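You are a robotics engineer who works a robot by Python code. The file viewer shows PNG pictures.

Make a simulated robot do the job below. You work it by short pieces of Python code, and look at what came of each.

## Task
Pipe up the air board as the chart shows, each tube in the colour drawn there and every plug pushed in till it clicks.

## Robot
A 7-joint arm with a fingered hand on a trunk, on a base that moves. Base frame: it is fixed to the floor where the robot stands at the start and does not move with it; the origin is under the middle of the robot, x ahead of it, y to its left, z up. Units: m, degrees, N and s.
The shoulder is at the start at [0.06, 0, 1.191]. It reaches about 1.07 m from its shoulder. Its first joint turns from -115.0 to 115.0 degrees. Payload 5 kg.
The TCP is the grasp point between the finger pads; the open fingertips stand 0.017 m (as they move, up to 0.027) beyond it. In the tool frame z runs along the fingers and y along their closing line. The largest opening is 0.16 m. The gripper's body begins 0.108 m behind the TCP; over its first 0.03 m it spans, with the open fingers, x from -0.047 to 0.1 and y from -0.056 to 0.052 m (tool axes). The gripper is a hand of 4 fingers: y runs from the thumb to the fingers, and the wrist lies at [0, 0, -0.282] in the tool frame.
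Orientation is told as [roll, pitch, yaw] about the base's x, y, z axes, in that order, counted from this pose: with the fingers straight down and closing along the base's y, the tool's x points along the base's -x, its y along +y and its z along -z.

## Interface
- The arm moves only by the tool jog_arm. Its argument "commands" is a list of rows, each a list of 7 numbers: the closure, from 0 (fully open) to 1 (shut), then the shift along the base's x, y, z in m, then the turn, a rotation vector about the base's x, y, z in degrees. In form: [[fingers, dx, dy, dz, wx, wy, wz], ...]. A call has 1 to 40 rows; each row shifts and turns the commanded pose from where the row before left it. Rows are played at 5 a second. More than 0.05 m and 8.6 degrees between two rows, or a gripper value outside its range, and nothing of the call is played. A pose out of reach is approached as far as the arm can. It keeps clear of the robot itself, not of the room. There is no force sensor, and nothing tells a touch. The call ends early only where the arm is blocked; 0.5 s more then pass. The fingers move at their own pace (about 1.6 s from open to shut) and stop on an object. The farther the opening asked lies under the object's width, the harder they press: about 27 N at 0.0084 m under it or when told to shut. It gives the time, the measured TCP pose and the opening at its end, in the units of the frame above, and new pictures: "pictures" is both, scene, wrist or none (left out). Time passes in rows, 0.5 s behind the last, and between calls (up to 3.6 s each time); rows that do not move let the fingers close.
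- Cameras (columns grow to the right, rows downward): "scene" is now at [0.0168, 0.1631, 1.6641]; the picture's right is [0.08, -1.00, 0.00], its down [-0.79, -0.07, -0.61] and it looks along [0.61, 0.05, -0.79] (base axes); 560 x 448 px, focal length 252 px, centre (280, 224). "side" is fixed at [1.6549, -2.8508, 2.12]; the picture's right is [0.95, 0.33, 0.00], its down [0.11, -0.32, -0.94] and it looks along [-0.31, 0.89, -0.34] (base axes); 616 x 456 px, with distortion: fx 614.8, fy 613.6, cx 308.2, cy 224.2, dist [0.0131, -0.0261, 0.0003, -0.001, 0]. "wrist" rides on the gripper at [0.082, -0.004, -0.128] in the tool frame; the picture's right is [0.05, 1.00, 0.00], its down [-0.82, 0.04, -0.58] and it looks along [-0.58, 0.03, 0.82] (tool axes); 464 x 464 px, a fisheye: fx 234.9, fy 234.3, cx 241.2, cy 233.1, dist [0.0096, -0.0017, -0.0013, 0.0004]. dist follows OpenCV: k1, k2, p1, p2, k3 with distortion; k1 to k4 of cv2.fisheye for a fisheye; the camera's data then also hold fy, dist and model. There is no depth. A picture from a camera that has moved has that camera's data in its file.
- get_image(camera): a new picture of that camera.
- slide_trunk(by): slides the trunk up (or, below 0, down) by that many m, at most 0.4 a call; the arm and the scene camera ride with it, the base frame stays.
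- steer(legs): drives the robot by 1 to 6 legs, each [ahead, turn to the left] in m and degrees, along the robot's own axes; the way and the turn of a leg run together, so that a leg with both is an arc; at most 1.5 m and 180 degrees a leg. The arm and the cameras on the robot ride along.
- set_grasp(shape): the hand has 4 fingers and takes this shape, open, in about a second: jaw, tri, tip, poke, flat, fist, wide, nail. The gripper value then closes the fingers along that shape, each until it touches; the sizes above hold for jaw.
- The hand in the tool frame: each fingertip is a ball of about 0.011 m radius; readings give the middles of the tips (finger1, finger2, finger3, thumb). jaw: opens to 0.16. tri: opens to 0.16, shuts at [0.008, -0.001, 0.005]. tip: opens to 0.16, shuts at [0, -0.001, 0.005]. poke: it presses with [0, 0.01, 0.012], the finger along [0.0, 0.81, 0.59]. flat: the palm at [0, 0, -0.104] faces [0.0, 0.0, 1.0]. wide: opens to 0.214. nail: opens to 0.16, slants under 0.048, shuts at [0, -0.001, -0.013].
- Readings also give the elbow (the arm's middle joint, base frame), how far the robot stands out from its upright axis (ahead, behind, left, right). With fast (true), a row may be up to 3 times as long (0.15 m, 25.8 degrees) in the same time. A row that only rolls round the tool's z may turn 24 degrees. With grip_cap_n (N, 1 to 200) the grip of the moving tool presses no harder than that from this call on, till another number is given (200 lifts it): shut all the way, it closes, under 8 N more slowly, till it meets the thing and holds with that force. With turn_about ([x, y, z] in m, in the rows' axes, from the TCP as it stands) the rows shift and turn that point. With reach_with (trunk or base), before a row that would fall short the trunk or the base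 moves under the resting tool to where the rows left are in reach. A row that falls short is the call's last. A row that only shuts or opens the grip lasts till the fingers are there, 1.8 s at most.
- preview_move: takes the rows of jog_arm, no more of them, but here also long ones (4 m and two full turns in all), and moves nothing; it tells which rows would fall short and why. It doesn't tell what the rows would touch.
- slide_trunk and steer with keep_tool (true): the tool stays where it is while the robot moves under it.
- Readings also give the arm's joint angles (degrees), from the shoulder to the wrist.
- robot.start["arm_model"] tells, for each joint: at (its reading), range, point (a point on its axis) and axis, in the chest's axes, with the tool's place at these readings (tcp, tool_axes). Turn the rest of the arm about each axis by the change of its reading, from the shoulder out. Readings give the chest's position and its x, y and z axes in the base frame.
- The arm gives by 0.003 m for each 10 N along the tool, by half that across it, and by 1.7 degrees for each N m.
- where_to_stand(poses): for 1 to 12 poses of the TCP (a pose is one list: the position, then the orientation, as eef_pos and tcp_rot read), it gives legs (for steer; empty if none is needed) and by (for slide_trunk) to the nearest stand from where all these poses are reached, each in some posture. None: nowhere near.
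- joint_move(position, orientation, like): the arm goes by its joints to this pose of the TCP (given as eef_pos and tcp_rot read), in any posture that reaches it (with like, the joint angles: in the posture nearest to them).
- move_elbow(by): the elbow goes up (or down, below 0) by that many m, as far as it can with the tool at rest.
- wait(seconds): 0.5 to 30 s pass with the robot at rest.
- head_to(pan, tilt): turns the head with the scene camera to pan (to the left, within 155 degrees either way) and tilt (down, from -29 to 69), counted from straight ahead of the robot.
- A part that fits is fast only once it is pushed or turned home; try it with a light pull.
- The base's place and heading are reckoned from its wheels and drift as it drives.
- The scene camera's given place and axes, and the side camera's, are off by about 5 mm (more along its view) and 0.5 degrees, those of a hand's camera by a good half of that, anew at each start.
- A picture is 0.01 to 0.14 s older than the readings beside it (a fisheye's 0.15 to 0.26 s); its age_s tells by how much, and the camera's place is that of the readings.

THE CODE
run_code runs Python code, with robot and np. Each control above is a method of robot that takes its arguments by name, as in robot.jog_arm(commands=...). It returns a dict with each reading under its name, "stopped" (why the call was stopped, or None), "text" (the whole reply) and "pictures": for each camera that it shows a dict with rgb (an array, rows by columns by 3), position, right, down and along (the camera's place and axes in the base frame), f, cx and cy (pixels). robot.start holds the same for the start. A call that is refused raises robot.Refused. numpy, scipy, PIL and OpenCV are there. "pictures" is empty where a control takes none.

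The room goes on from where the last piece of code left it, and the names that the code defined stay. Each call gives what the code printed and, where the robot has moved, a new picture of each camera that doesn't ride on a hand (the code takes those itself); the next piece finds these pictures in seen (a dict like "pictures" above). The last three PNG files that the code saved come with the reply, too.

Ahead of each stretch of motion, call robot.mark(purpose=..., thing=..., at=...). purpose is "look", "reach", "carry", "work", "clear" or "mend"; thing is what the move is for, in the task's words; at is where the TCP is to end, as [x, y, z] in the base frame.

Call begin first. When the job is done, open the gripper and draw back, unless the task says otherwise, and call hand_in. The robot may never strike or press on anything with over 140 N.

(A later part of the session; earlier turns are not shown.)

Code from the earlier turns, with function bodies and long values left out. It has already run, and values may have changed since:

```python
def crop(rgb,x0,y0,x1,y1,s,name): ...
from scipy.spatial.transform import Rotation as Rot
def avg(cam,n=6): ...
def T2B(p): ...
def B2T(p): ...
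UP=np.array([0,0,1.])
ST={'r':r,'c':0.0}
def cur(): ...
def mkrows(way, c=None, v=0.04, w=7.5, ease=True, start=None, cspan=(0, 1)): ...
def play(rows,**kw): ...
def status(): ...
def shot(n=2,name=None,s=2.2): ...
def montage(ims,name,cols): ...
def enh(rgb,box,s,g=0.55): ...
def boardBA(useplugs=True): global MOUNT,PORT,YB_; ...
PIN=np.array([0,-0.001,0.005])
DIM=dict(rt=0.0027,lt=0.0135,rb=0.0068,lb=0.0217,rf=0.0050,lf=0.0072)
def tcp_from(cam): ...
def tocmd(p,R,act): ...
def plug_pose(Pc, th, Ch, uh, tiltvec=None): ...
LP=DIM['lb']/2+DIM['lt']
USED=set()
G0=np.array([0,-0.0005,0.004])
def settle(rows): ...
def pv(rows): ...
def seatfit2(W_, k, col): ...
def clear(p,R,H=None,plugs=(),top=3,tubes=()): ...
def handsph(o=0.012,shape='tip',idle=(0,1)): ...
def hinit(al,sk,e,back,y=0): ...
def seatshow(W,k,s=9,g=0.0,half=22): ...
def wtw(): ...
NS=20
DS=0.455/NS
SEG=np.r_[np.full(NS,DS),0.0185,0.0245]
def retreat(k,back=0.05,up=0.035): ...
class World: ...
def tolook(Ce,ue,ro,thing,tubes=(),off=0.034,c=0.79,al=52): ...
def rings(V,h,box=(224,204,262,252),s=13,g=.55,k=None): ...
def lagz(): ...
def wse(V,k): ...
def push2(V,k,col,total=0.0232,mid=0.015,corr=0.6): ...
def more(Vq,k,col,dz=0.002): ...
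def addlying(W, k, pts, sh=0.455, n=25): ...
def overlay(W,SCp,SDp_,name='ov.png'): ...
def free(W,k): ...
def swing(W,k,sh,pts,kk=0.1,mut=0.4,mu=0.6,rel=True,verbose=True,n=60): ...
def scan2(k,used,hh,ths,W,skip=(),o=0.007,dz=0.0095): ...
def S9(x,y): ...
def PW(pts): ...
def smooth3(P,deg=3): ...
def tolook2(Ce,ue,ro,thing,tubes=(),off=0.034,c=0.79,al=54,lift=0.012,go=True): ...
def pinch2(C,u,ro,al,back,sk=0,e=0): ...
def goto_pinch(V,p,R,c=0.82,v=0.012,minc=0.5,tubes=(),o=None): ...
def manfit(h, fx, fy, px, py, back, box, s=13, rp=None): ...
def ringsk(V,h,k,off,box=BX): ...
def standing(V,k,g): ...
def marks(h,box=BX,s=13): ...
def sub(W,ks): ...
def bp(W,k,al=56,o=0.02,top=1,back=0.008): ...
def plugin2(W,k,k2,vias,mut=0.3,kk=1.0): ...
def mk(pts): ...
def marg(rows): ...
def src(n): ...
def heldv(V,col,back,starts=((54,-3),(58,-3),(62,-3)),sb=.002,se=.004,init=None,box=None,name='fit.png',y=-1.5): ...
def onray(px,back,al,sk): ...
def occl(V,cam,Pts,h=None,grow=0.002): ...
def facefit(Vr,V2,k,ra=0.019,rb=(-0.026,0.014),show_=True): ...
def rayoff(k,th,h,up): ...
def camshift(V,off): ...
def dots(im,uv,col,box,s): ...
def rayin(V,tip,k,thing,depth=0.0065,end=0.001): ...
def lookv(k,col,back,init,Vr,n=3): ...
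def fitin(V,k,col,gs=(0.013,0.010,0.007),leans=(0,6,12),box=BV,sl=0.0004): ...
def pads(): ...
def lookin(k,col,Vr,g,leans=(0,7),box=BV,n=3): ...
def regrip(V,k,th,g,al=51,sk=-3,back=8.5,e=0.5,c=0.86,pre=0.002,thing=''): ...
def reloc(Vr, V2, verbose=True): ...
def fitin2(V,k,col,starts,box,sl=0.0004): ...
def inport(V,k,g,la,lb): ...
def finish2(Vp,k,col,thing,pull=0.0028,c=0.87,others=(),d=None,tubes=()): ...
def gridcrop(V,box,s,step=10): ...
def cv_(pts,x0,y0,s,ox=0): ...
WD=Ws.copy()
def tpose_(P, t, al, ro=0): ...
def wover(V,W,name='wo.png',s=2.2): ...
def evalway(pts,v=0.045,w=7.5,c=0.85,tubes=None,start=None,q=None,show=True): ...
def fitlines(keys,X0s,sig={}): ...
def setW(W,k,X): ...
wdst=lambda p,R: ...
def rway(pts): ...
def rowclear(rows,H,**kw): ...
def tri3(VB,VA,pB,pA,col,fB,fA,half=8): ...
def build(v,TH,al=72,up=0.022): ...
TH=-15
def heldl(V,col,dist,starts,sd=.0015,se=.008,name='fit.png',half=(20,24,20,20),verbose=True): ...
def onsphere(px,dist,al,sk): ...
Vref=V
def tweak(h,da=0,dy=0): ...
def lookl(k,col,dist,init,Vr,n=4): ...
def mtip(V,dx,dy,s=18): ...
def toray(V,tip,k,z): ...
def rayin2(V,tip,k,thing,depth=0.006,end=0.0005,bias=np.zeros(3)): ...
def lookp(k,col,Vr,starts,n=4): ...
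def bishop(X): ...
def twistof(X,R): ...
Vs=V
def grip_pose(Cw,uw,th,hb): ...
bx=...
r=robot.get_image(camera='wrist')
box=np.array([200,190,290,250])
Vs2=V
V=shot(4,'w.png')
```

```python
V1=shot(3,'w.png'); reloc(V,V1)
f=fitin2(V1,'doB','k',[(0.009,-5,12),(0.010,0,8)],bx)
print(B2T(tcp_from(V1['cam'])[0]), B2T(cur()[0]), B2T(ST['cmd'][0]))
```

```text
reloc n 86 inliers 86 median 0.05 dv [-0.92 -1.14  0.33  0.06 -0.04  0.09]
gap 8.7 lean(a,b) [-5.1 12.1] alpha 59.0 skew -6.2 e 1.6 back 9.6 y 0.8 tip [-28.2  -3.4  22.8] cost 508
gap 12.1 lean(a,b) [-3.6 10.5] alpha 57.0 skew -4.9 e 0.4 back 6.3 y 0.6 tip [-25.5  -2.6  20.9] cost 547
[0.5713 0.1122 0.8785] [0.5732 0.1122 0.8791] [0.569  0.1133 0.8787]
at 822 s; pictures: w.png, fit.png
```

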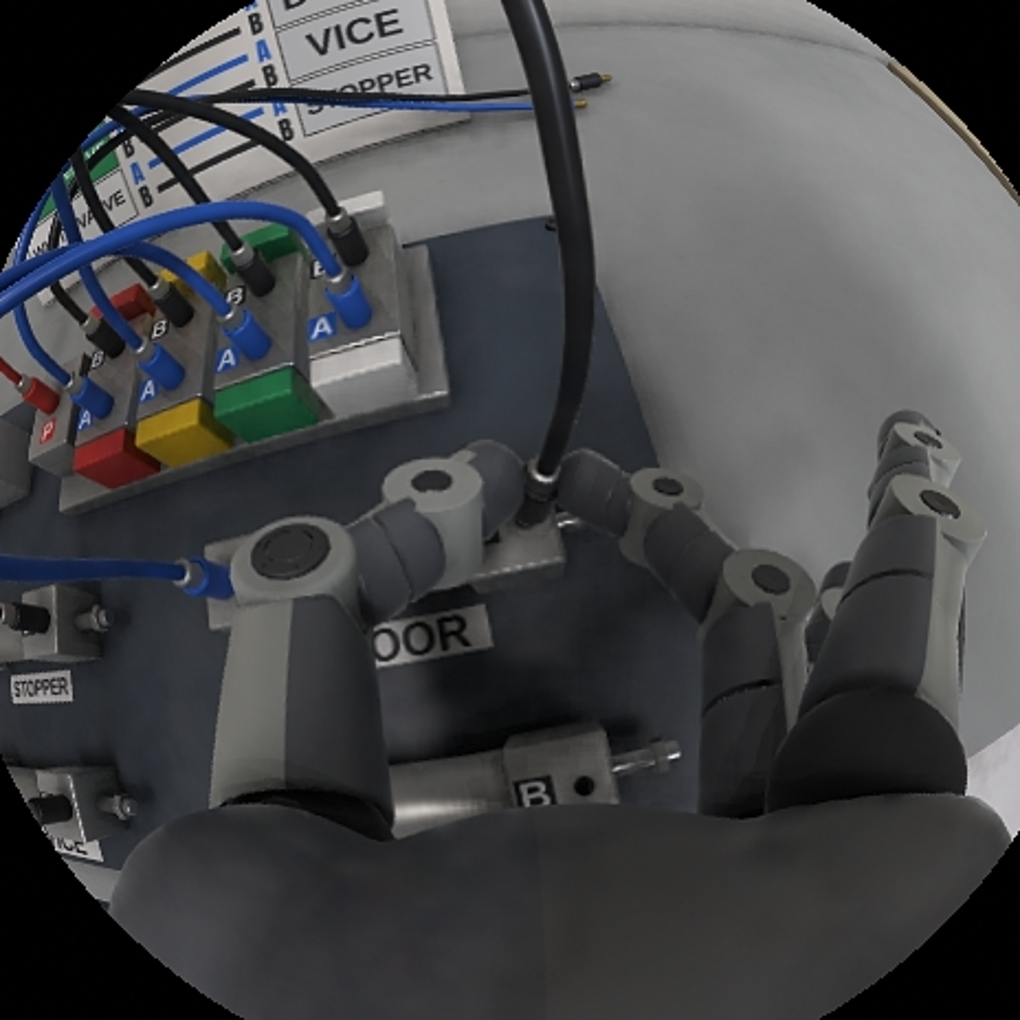

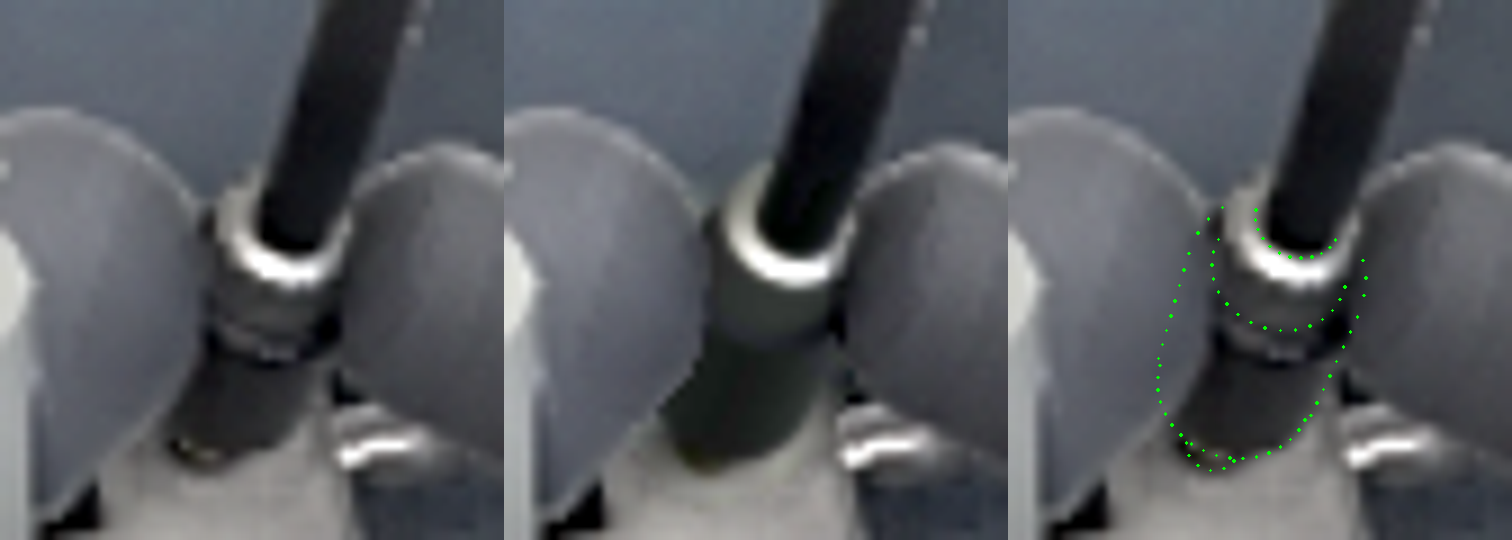

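```python
V=V1; C,u=V['h']; act=tcp_from(V['cam']); g=V['fit']['g']
print('pinch centre rel port',np.round(B2T(act[0]+act[1]@G0-PORT['doB'])*1e3,1),'plug centre',np.round(B2T(act[0]+act[1]@C-PORT['doB'])*1e3,1),'tip',np.round(B2T(act[0]+act[1]@(C+u*LP)-PORT['doB'])*1e3,1))
for al in (51,53,55,59):
    hb=hinit(al,-4,1.4,9.5,0.6); p,R=plug_pose(PORT['doB']+UP*(g+DIM['lb']/2),TH,*hb)
    pf,_=plug_pose(PORT['doB']+UP*(DIM['lb']/2),TH,*hb)
    print(al,'move',np.round(B2T(p-act[0])*1e3,1),'rot',np.round(np.degrees(B2T(Rot.from_matrix(R@act[1].T).as_rotvec())),1),'final z',pf[2],clear(pf,R,handsph(0.014),plugs=USED,top=3))
```

```text
pinch centre rel port [ 1.6 -5.4 28.7] plug centre [ 2.1 -4.5 19. ] tip [-0.1  0.7 -4.7]
51 move [-2.7  6.5  0.4] rot [-8.3  2.   1.4] final z 0.8702329588642117 [(2.9, 'doBh', 'thn'), (6.9, 'dobar', 'thn'), (17.9, 'dorod', 'f2n')]
53 move [-2.8  6.6  0.3] rot [-8.7  0.   1.2] final z 0.8701232053993956 [(3.2, 'doBh', 'thn'), (7.2, 'dobar', 'thn'), (18.2, 'dorod', 'f2n')]
55 move [-2.9  6.6  0.2] rot [-9.2 -1.9  1. ] final z 0.8700105262033043 [(3.5, 'doBh', 'thn'), (7.6, 'dobar', 'thn'), (18.5, 'dorod', 'f2n')]
59 move [-3.   6.7 -0. ] rot [-10.1  -5.8   0.5] final z 0.8697769431435658 [(4.2, 'doBh', 'thn'), (8.5, 'dobar', 'thn'), (19.2, 'dorod', 'f2n')]
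at 822 s; pictures: none, as the robot has not moved
```

```python
thing="black tube's plug (yellow valve B to DOOR B)"
hb=hinit(54,-4,1.4,9.5,0.6); p,R=plug_pose(PORT['doB']+UP*(g-0.001+DIM['lb']/2),TH,*hb)
pc,Rc=tocmd(p,R,act); rows=settle(mkrows([(pc,Rc)],v=0.003,w=3))
print(len(rows),pv(rows))
robot.mark(purpose='work',thing=thing,at=[float(x) for x in p-UP*g])
play(rows); status(); print(pads(),lagz(),wtw())
robot.get_image(camera='wrist'); V2=shot(3,'w.png'); reloc(V,V2)
print('vis',np.round(B2T(tcp_from(V2['cam'])[0]-p)*1e3,1))
f=fitin2(V2,'doB','k',[(0.008,0,0),(0.009,-2,4)],bx)
```

```text
6 every row is in reach
t 823.5 tcp [0.4781 0.3323 0.8784] T [0.5699 0.1191 0.8784] rot [6.8, 54.0, -163.7] open 0.0101 | meas-cmd mm [3.8 0.7 0.4] deg [ 0.11 -0.25 -0.  ] q [-9.9, 86.2, 25.2, 127.0, 74.2, -116.0, 119.4]
(np.float64(30.2), [[0.0003, 0.0149, 0.006], [0.0005, -0.0151, 0.0028]]) 0.12211985111639818 [-0.07  0.26 -0.  ]
reloc n 61 inliers 31 median 0.54 dv [ 0.14 -1.79  0.03  0.16 -0.03  0.09]
vis [ 0.8 -0.8  0.6]
gap 11.4 lean(a,b) [1.1 1. ] alpha 53.2 skew -5.3 e 0.1 back 6.3 y 0.4 tip [-24.4  -3.   22.5] cost 566
gap 11.6 lean(a,b) [1.2 0.7] alpha 53.0 skew -5.0 e 0.1 back 6.1 y 0.3 tip [-24.2  -2.8  22.3] cost 569
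at 824 s; pictures: scene, side, w.png, fit.png
```

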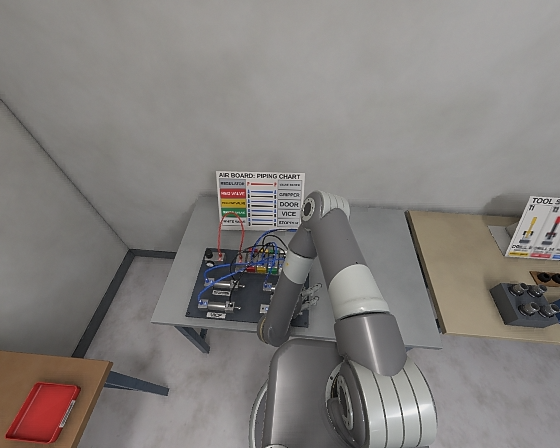

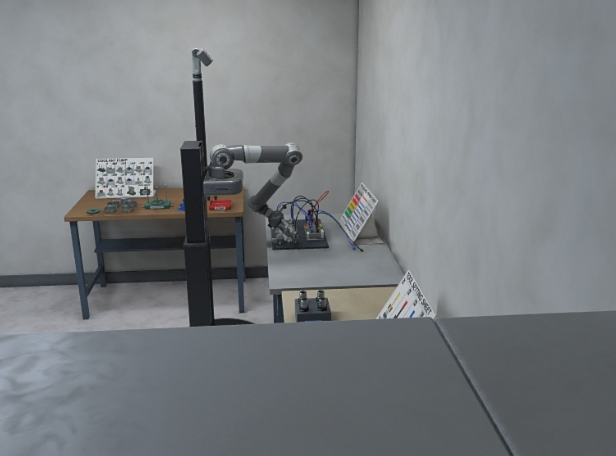

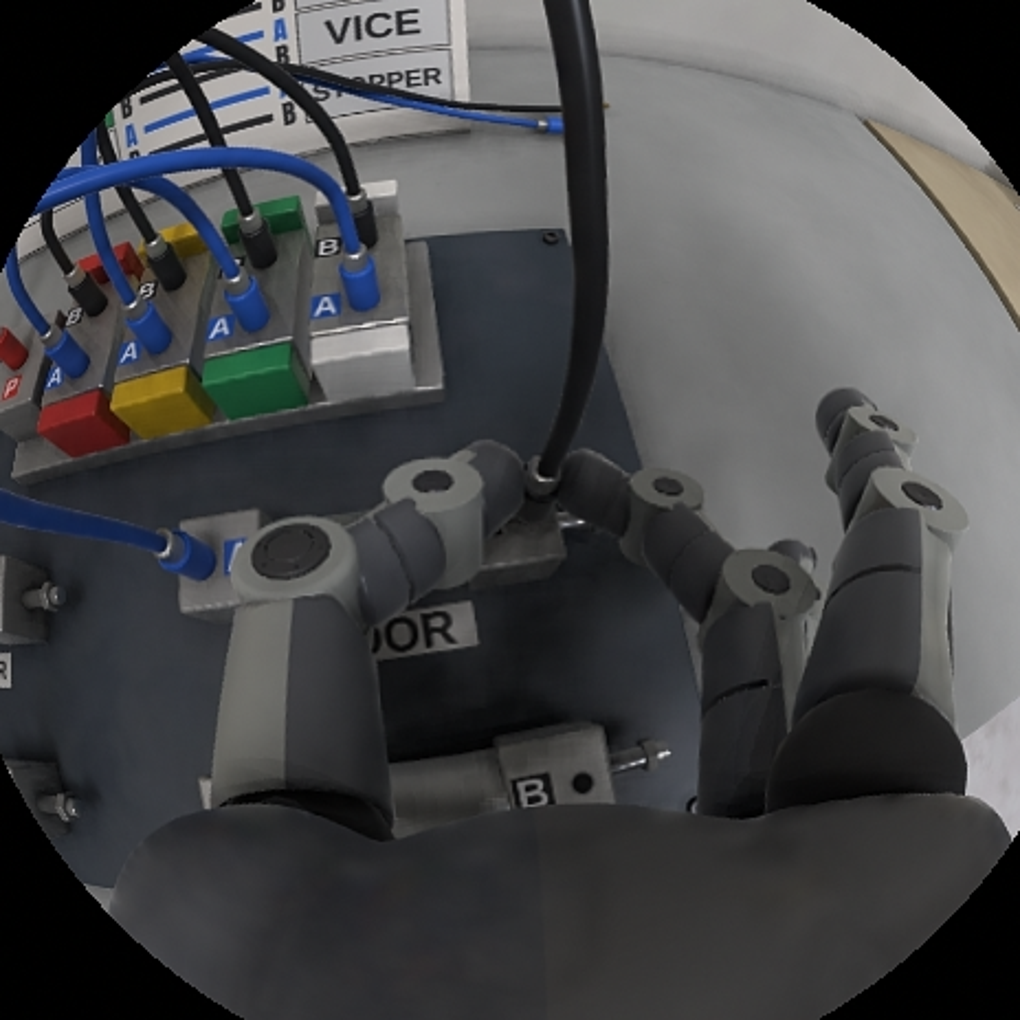

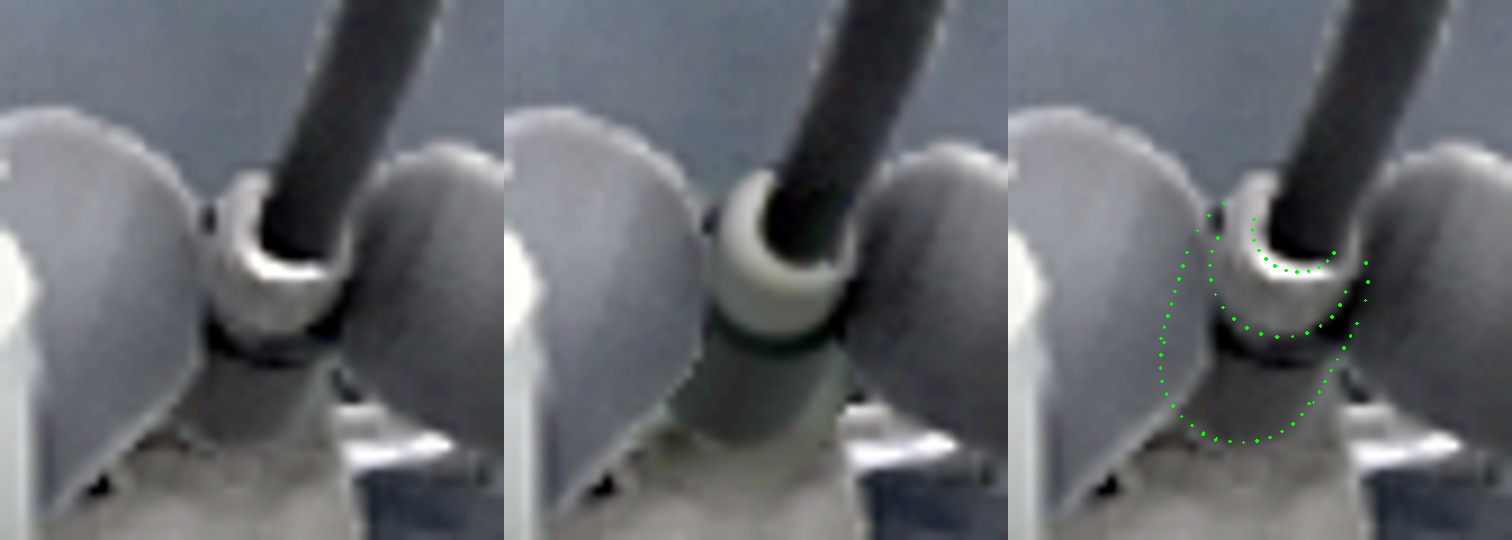

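```python
V=V2; z_s=cur()[0][2]
play([[1,0,0,-0.002,0,0,0]]*4); status(); print('down %.1f'%((z_s-cur()[0][2])*1e3),'lag %.1f'%lagz(),pads(),wtw())
robot.get_image(camera='wrist'); V3=shot(2,'w.png'); reloc(V,V3)
print('vis',np.round(B2T(tcp_from(V3['cam'])[0]-tcp_from(V['cam'])[0])*1e3,1))
f=fitin2(V3,'doB','k',[(0.002,0,0),(0.005,0,0)],bx)
```

```text
t 824.6 tcp [0.4772 0.3314 0.8741] T [0.5688 0.1186 0.8741] rot [6.9, 54.3, -163.6] open 0.0101 | meas-cmd mm [ 2.9 -0.2  4.1] deg [ 0.14 -0.55  0.02] q [-10.3, 87.0, 24.8, 126.0, 73.9, -116.0, 119.6]
down 4.3 lag 3.8 (np.float64(30.2), [[0.0003, 0.0149, 0.006], [0.0005, -0.0151, 0.0028]]) [-0.06  0.57  0.02]
reloc n 105 inliers 81 median 0.20 dv [ 0.48 -0.56  0.14  0.32 -0.12  0.12]
vis [ 0.   0.2 -4.9]
gap 8.4 lean(a,b) [0.8 0.5] alpha 53.4 skew -4.7 e -0.2 back 4.4 y 0.7 tip [-23.2  -2.2  21. ] cost 407
gap 8.2 lean(a,b) [0.7 0.5] alpha 53.5 skew -4.7 e -0.1 back 4.6 y 0.7 tip [-23.4  -2.2  21.1] cost 407
at 825 s; pictures: scene, side, w.png, fit.png
```

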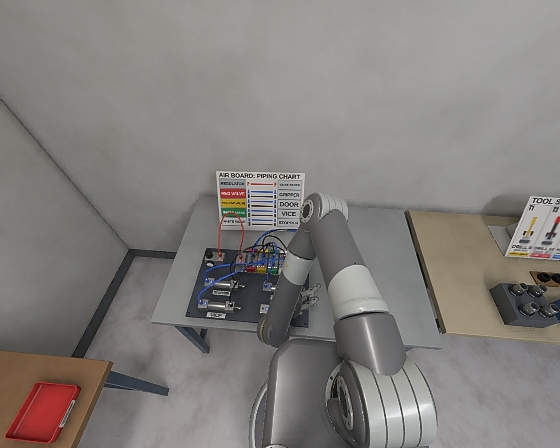

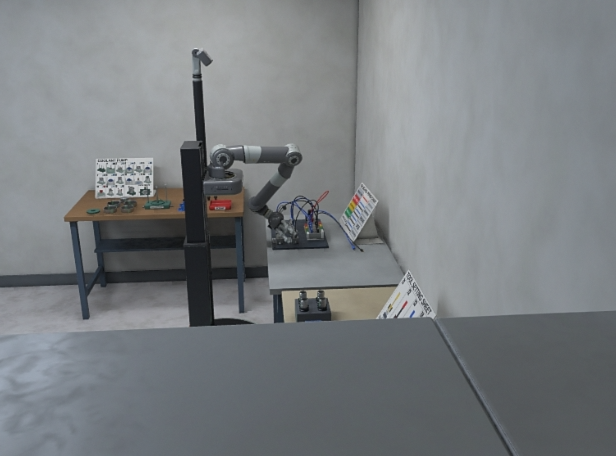

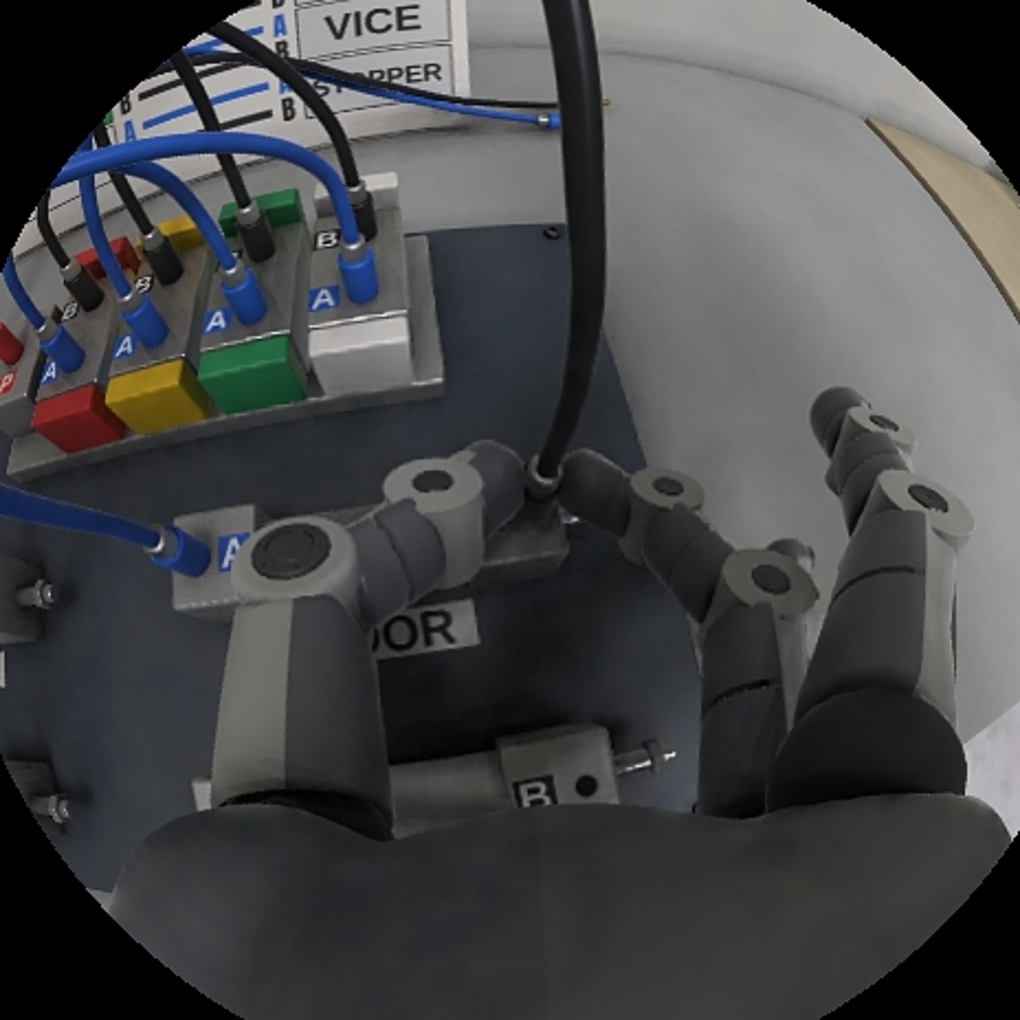

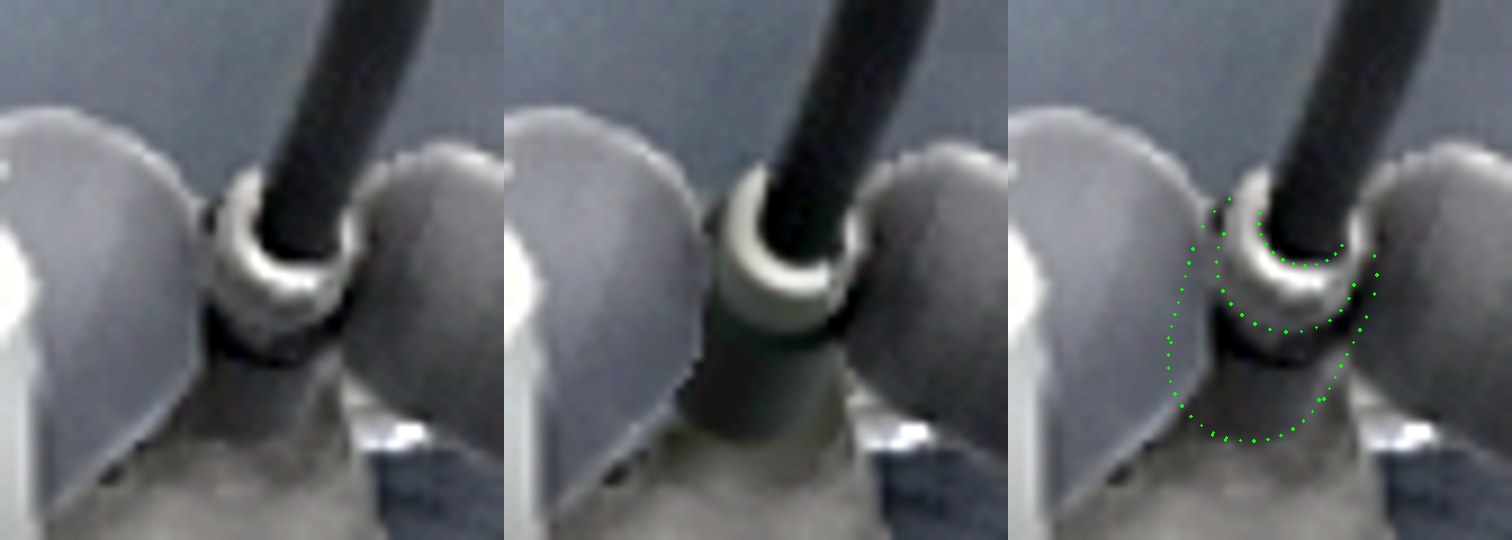

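```python
play([[1,0,0,-0.002,0,0,0]]*3); status(); print('down %.1f'%((z_s-cur()[0][2])*1e3),'lag %.1f'%lagz(),pads(),wtw())
robot.get_image(camera='wrist'); V4=shot(2); reloc(V3,V4)
print('vis',np.round(B2T(tcp_from(V4['cam'])[0]-tcp_from(V['cam'])[0])*1e3,1))
montage([enh(v['rgb'],bx,9,.6) for v in (V,V3,V4)],'m.png',3)
```

```text
t 825.4 tcp [0.4781 0.3319 0.8679] T [0.5698 0.1187 0.8679] rot [6.9, 54.4, -163.5] open 0.0101 | meas-cmd mm [3.8 0.3 3.9] deg [ 0.16 -0.65  0.12] q [-10.5, 87.7, 24.5, 125.3, 73.5, -115.9, 119.7]
down 10.5 lag 3.6 (np.float64(30.4), [[-0.0001, 0.0152, 0.0054], [0.0005, -0.0151, 0.0028]]) [-0.07  0.66  0.12]
reloc n 105 inliers 80 median 0.23 dv [ 0.22 -0.49  0.63  0.5  -0.15 -0.05]
vis [  0.1   0.4 -10. ]
at 825 s; pictures: scene, side, m.png
```

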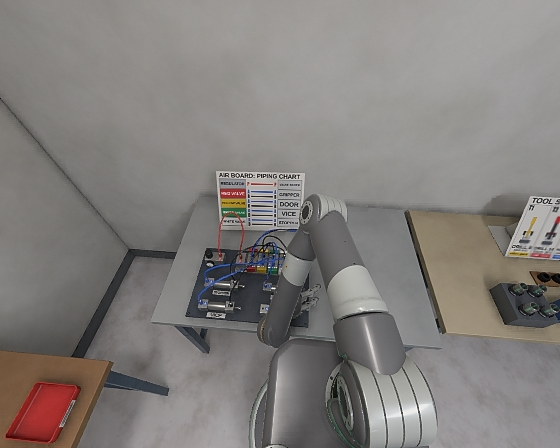

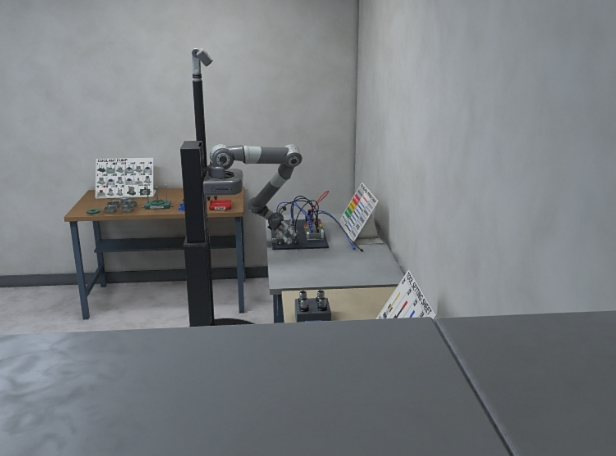

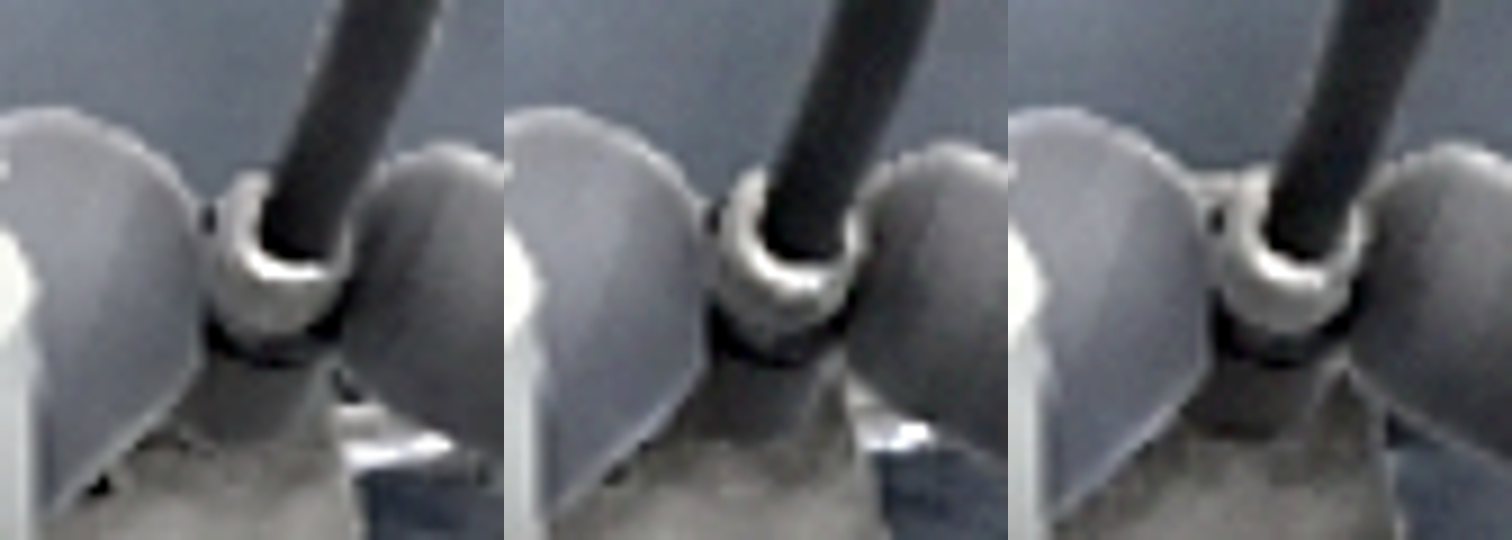

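```python
z1=cur()[0][2]
play([[1,0,0,-0.00125,0,0,0]]*2); status(); print('down %.1f'%((z1-cur()[0][2])*1e3),'lag %.1f'%lagz(),pads(),wtw())
robot.get_image(camera='wrist'); V5=shot(2); reloc(V4,V5)
print('vis',np.round(B2T(tcp_from(V5['cam'])[0]-tcp_from(V4['cam'])[0])*1e3,1))
montage([enh(v['rgb'],bx,9,.6) for v in (V3,V4,V5)],'m.png',3)
```

```text
t 825.9 tcp [0.4782 0.3321 0.8675] T [0.5699 0.1189 0.8675] rot [6.8, 54.4, -163.5] open 0.0107 | meas-cmd mm [3.9 0.5 6. ] deg [ 0.22 -0.63  0.2 ] q [-10.5, 87.8, 24.4, 125.2, 73.5, -115.9, 119.7]
down 0.4 lag 5.7 (np.float64(30.4), [[-0.0001, 0.0152, 0.0054], [0.0005, -0.0151, 0.0028]]) [-0.13  0.66  0.2 ]
reloc n 108 inliers 105 median 0.12 dv [ 0.18 -0.45  0.48  0.5  -0.18 -0.01]
vis [ 0.2  0.2 -0.6]
at 826 s; pictures: scene, side, m.png
```

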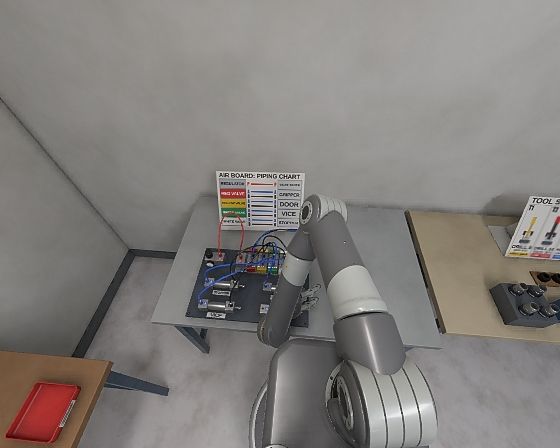

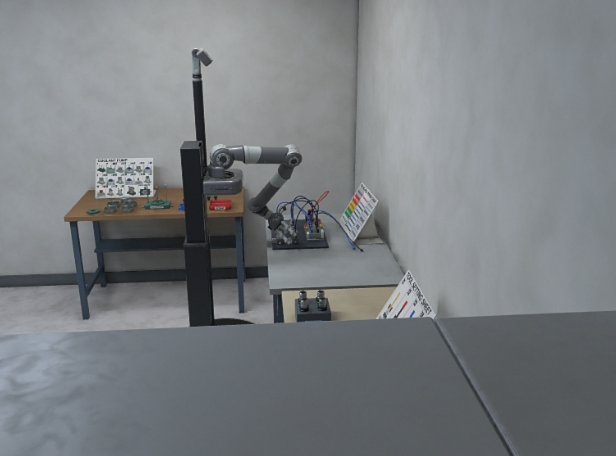

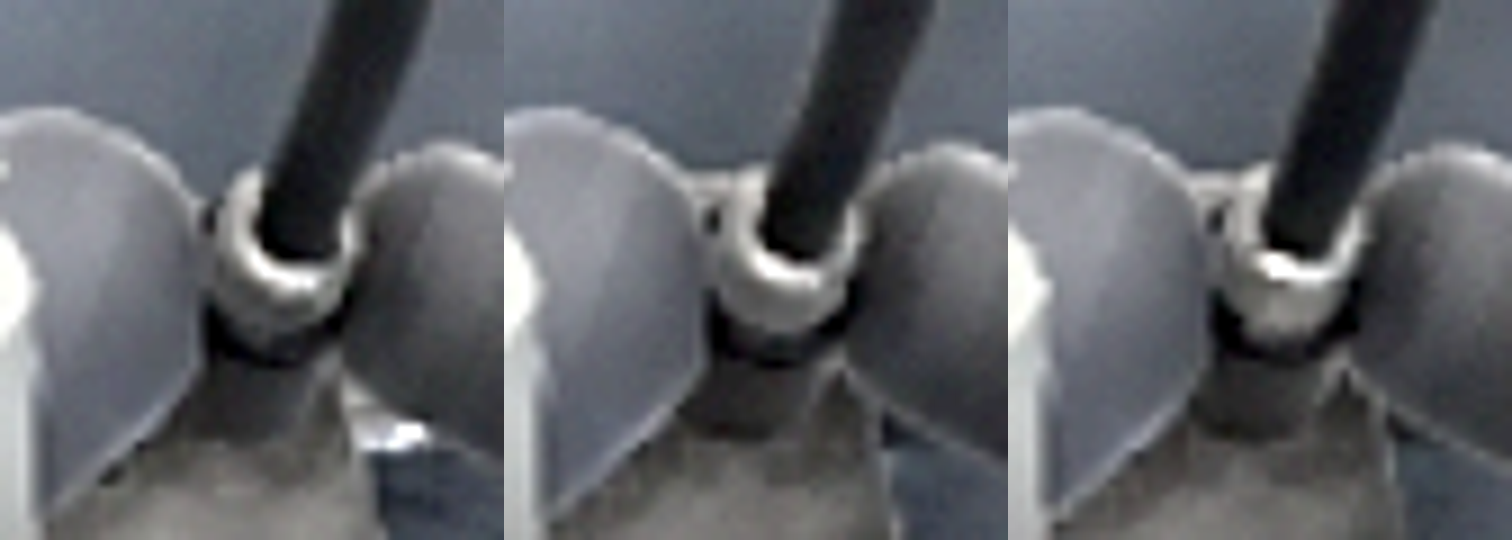

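```python
z1=cur()[0][2]
play([[1,0,0,-0.0017,0,0,0]]); status(); print('down %.1f'%((z1-cur()[0][2])*1e3),'lag %.1f'%lagz(),pads(),wtw())
robot.get_image(camera='wrist'); Vp=shot(2); reloc(V5,Vp)
print('vis',np.round(B2T(tcp_from(Vp['cam'])[0]-tcp_from(V5['cam'])[0])*1e3,1))
montage([enh(v['rgb'],bx,9,.6) for v in (V4,V5,Vp)],'m.png',3)
d=retreat('doB')
```

```text
t 826.6 tcp [0.479  0.3336 0.8665] T [0.5713 0.1199 0.8665] rot [6.7, 54.4, -163.6] open 0.0106 | meas-cmd mm [4.7 2.  6.7] deg [ 0.28 -0.62  0.18] q [-10.0, 87.8, 24.8, 125.3, 73.5, -116.4, 119.4]
down 1.0 lag 6.4 (np.float64(30.4), [[-0.0001, 0.0152, 0.0054], [0.0005, -0.0151, 0.0028]]) [-0.19  0.65  0.18]
reloc n 109 inliers 97 median 0.21 dv [ 0.54  0.39  1.34  0.52 -0.27  0.21]
vis [ 0.4  0.1 -0.4]
retreat (2.8, 'plug doB', 'f20')
at 827 s; pictures: scene, side, m.png
```

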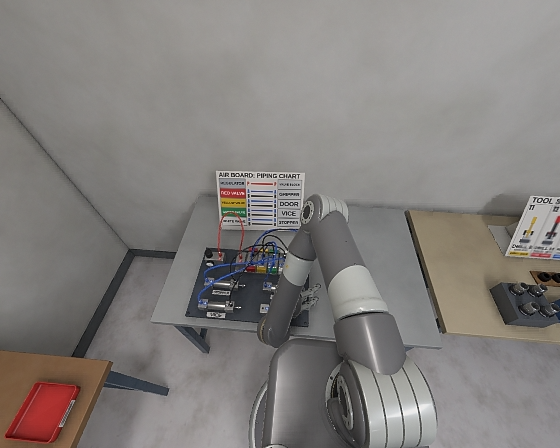

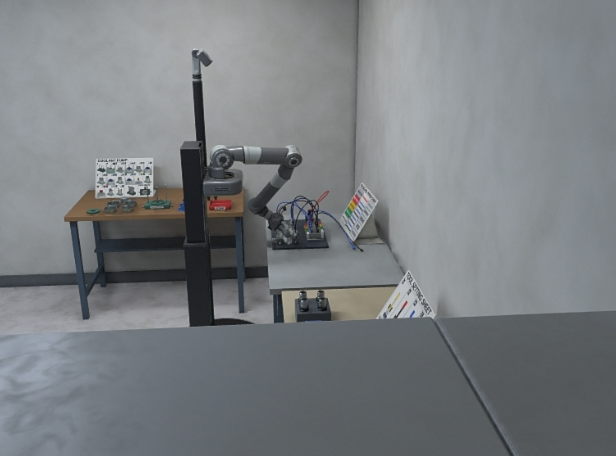

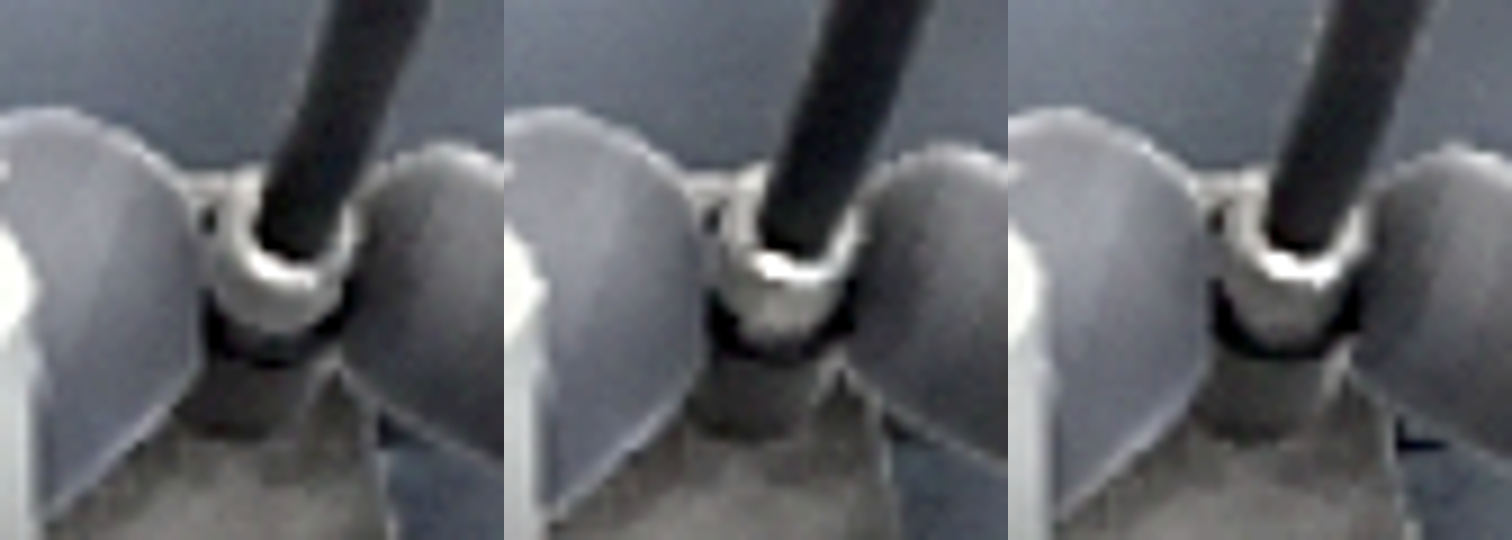

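```python
ST['l0']=0.0003
W_=finish2(Vp,'doB','k',thing,others=[('YB','k'),('doA','b')],d=d)
```

```text
reloc n 102 inliers 92 median 0.14 dv [ 0.44  0.62 -0.11  0.33 -0.11  0.29]
PULL rise enc 2.9 vis 0.6 lag 0.1
((8.9, 'plug doB', 'f20'), 0) every row is in reach
t 829.8 tcp [0.4356 0.3256 0.9334] T [0.5282 0.1295 0.9334] rot [6.9, 53.9, -163.7] open 0.0209 | meas-cmd mm [ 1.5 -0.3  0.2] deg [ 0.02 -0.17 -0.08] q [-13.0, 81.1, 29.6, 136.0, 85.5, -122.8, 126.9]
loc {'grB': [0.1, 0.1]} dv [-1.05 -1.94  0.24  0.13 -0.15  0.04]
doB gap -0.9 lean [-0.6 -0.7] cost 276
YB gap -2.4 lean [ 2.3 -1.3] cost 499
doA gap 2.6 lean [-0.6 -1.5] cost 528
at 830 s; pictures: scene, side, w.png, seat.png
```

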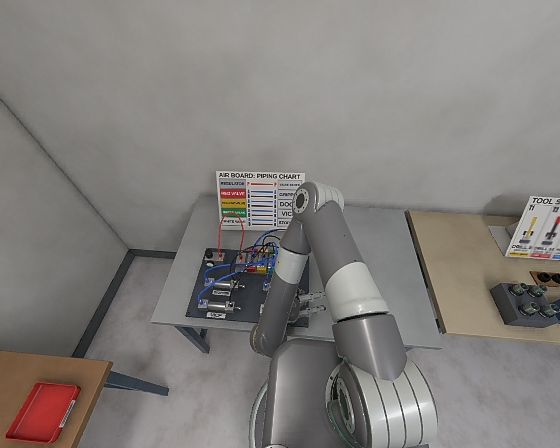

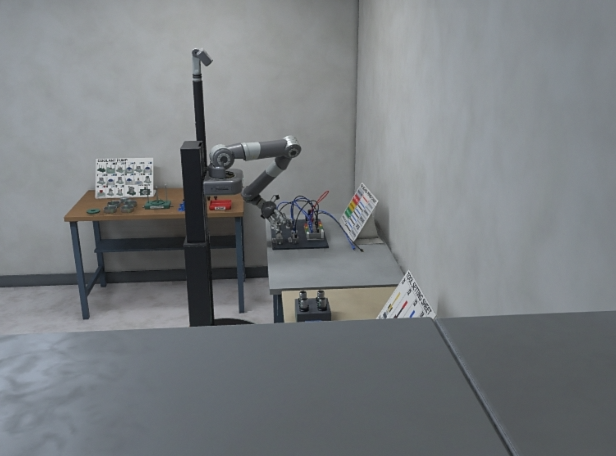

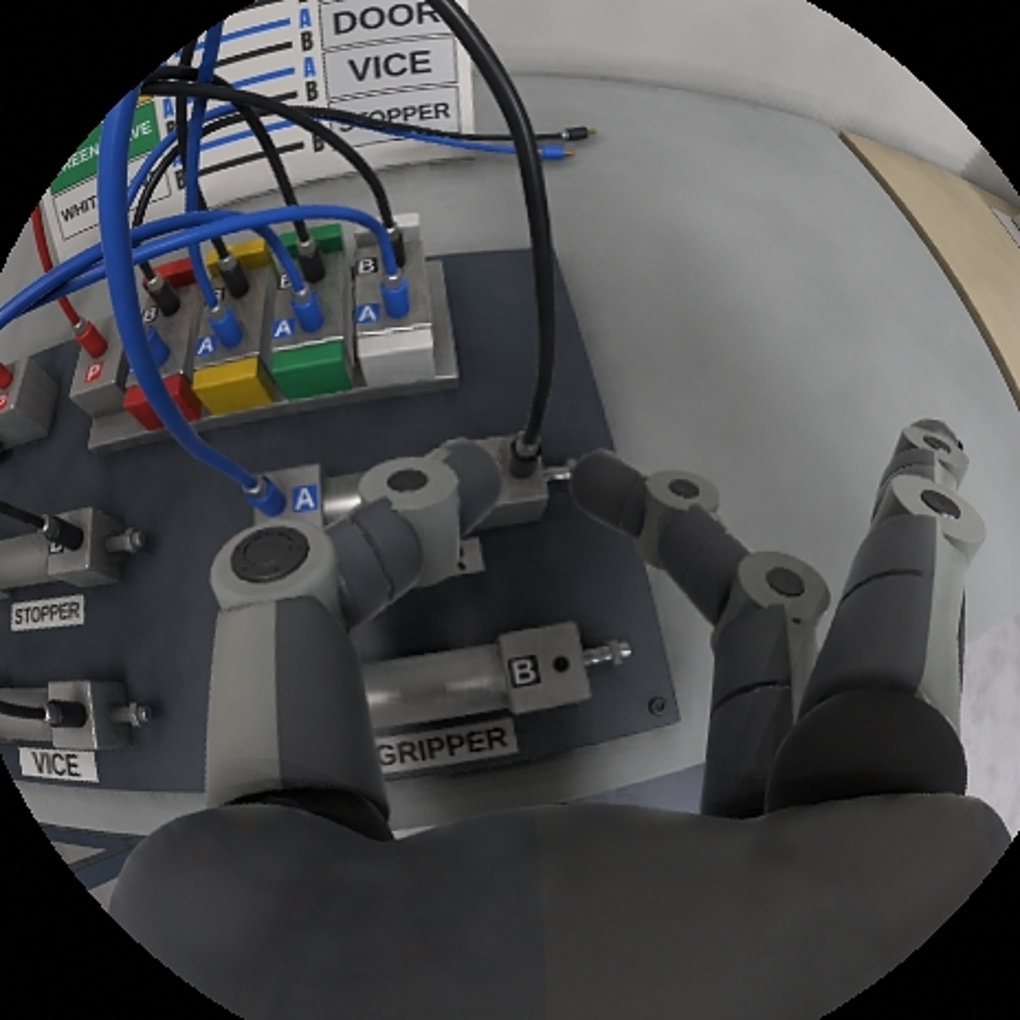

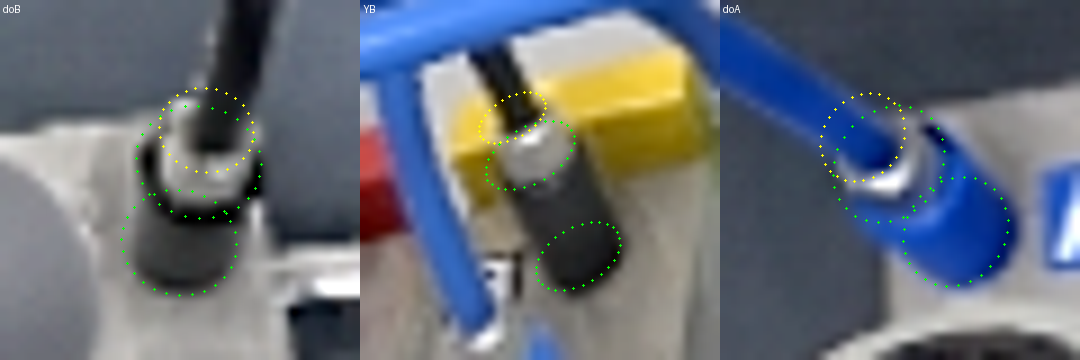

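```python
WdoB=W_
reloc(Vref,W_)
off=facefit(Vref,W_,'doB'); Wc=dict(W_); camshift(Wc,off); seatfit2(Wc,'doB','k'); a=seatshow(Wc,'doB',s=9,half=20)
seatfit2(W_,'doA','b'); seatfit2(W_,'YB','k'); seatfit2(W_,'YA','b')
montage([a,seatshow(W_,'doA',s=9,half=20),seatshow(W_,'YB',s=9,half=20),seatshow(W_,'YA',s=9,half=20)],'seat.png',4)
```

```text
reloc n 17 inliers 9 median 0.34 dv [-0.12 -1.98  1.22  0.28 -0.01  0.04]
face shift (a,b) mm [-0.48  0.32] gain 0.09 rms 4.44 n 4630
doB gap 1.7 lean [-0.6 -0.3] cost 261
doA gap -0.5 lean [2.6 0.7] cost 562
YB gap -1.6 lean [ 2.7 -1. ] cost 447
YA gap -0.6 lean [ 0.6 -1.4] cost 429
at 830 s; pictures: face.png, seat.png
```

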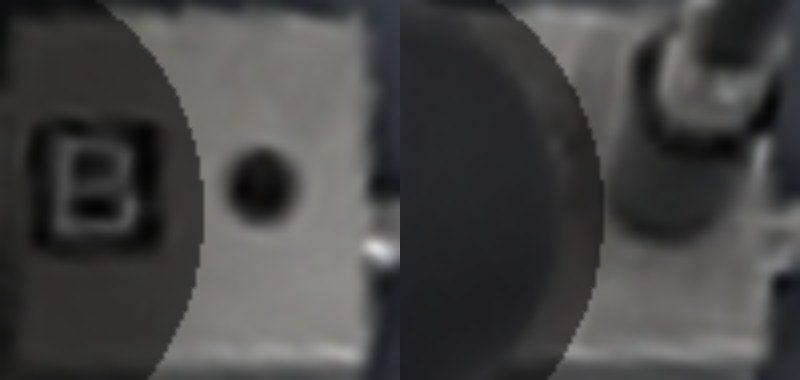

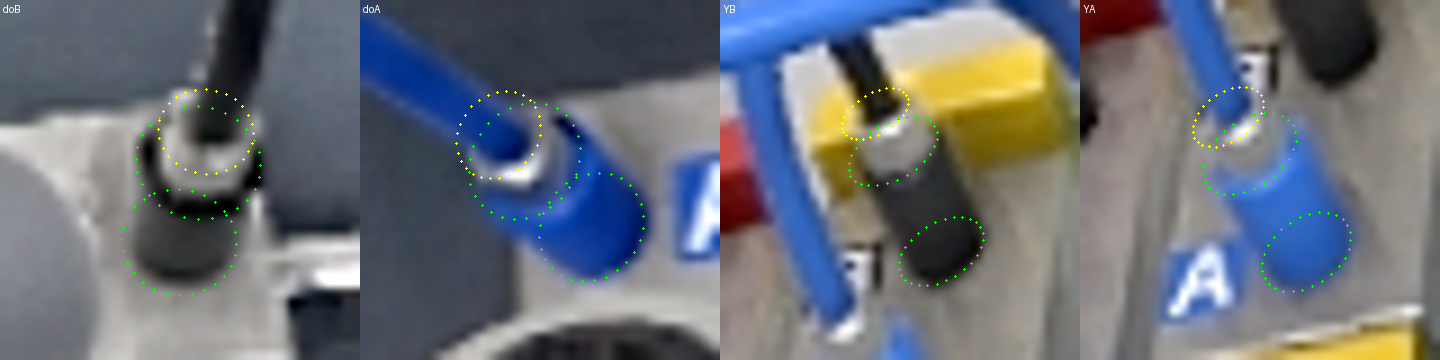

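```python
print(NS,DS,SEG,PIN,G0,LP)
for k in WD.T: print(k,WD.hold[k] if not isinstance(WD.hold[k],tuple) else 'held', np.round(WD.X(k)[-1],3))
print(np.round(WD.X('RA'),3)); print(np.round(WD.X('RB'),3))
wover(W_,WD)
sc=avg('scene',4); sd=avg('side',4)
crop(sc['rgb'],190,160,350,330,6,'sc.png'); crop(sd['rgb'],250,170,390,270,7,'sd.png')
```

```text
20 0.02275 [0.0227 0.0227 0.0227 0.0227 0.0227 0.0227 0.0227 0.0227 0.0227 0.0227 0.0227 0.0227 0.0227 0.0227 0.0227 0.0227 0.0227 0.0227 0.0227 0.0227 0.0185
 0.0245] [ 0.    -0.001  0.005] [ 0.     -0.0005  0.004 ] 0.02435
WA held [0.57  0.492 0.832]
GA held [0.474 0.489 0.833]
WB held [0.57  0.37  0.831]
GB held [0.476 0.368 0.833]
YA held [0.571 0.241 0.832]
YB None [ 0.836 -0.087  0.806]
RA None [0.888 0.031 0.805]
RB None [ 0.934 -0.003  0.802]
[[0.671 0.314 0.886]
 [0.677 0.314 0.908]
 [0.69  0.311 0.927]
 [0.709 0.308 0.939]
 [0.73  0.304 0.945]
 [0.752 0.299 0.945]
 [0.774 0.293 0.94 ]
 [0.794 0.285 0.933]
 [0.813 0.277 0.922]
 [0.83  0.268 0.911]
 [0.846 0.258 0.898]
 [0.86  0.246 0.885]
 [0.873 0.234 0.871]
 [0.884 0.219 0.857]
 [0.891 0.202 0.844]
 [0.895 0.183 0.832]
 [0.896 0.162 0.823]
 [0.896 0.141 0.816]
 [0.895 0.119 0.811]
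 [0.893 0.096 0.808]
 [0.892 0.073 0.807]
 [0.89  0.055 0.806]
 [0.888 0.031 0.805]]
[[ 0.709  0.315  0.886]
 [ 0.715  0.314  0.908]
 [ 0.728  0.311  0.927]
 [ 0.747  0.307  0.938]
 [ 0.769  0.301  0.943]
 [ 0.79   0.294  0.939]
 [ 0.809  0.287  0.93 ]
 [ 0.826  0.278  0.917]
 [ 0.84   0.269  0.902]
 [ 0.852  0.257  0.887]
 [ 0.862  0.242  0.872]
 [ 0.872  0.226  0.859]
 [ 0.88   0.208  0.848]
 [ 0.888  0.189  0.838]
 [ 0.895  0.169  0.83 ]
 [ 0.901  0.148  0.824]
 [ 0.907  0.127  0.819]
 [ 0.912  0.105  0.814]
 [ 0.916  0.083  0.811]
 [ 0.921  0.061  0.808]
 [ 0.925  0.039  0.806]
 [ 0.929  0.021  0.804]
 [ 0.934 -0.003  0.802]]
at 830 s; pictures: wo.png, sc.png, sd.png
```

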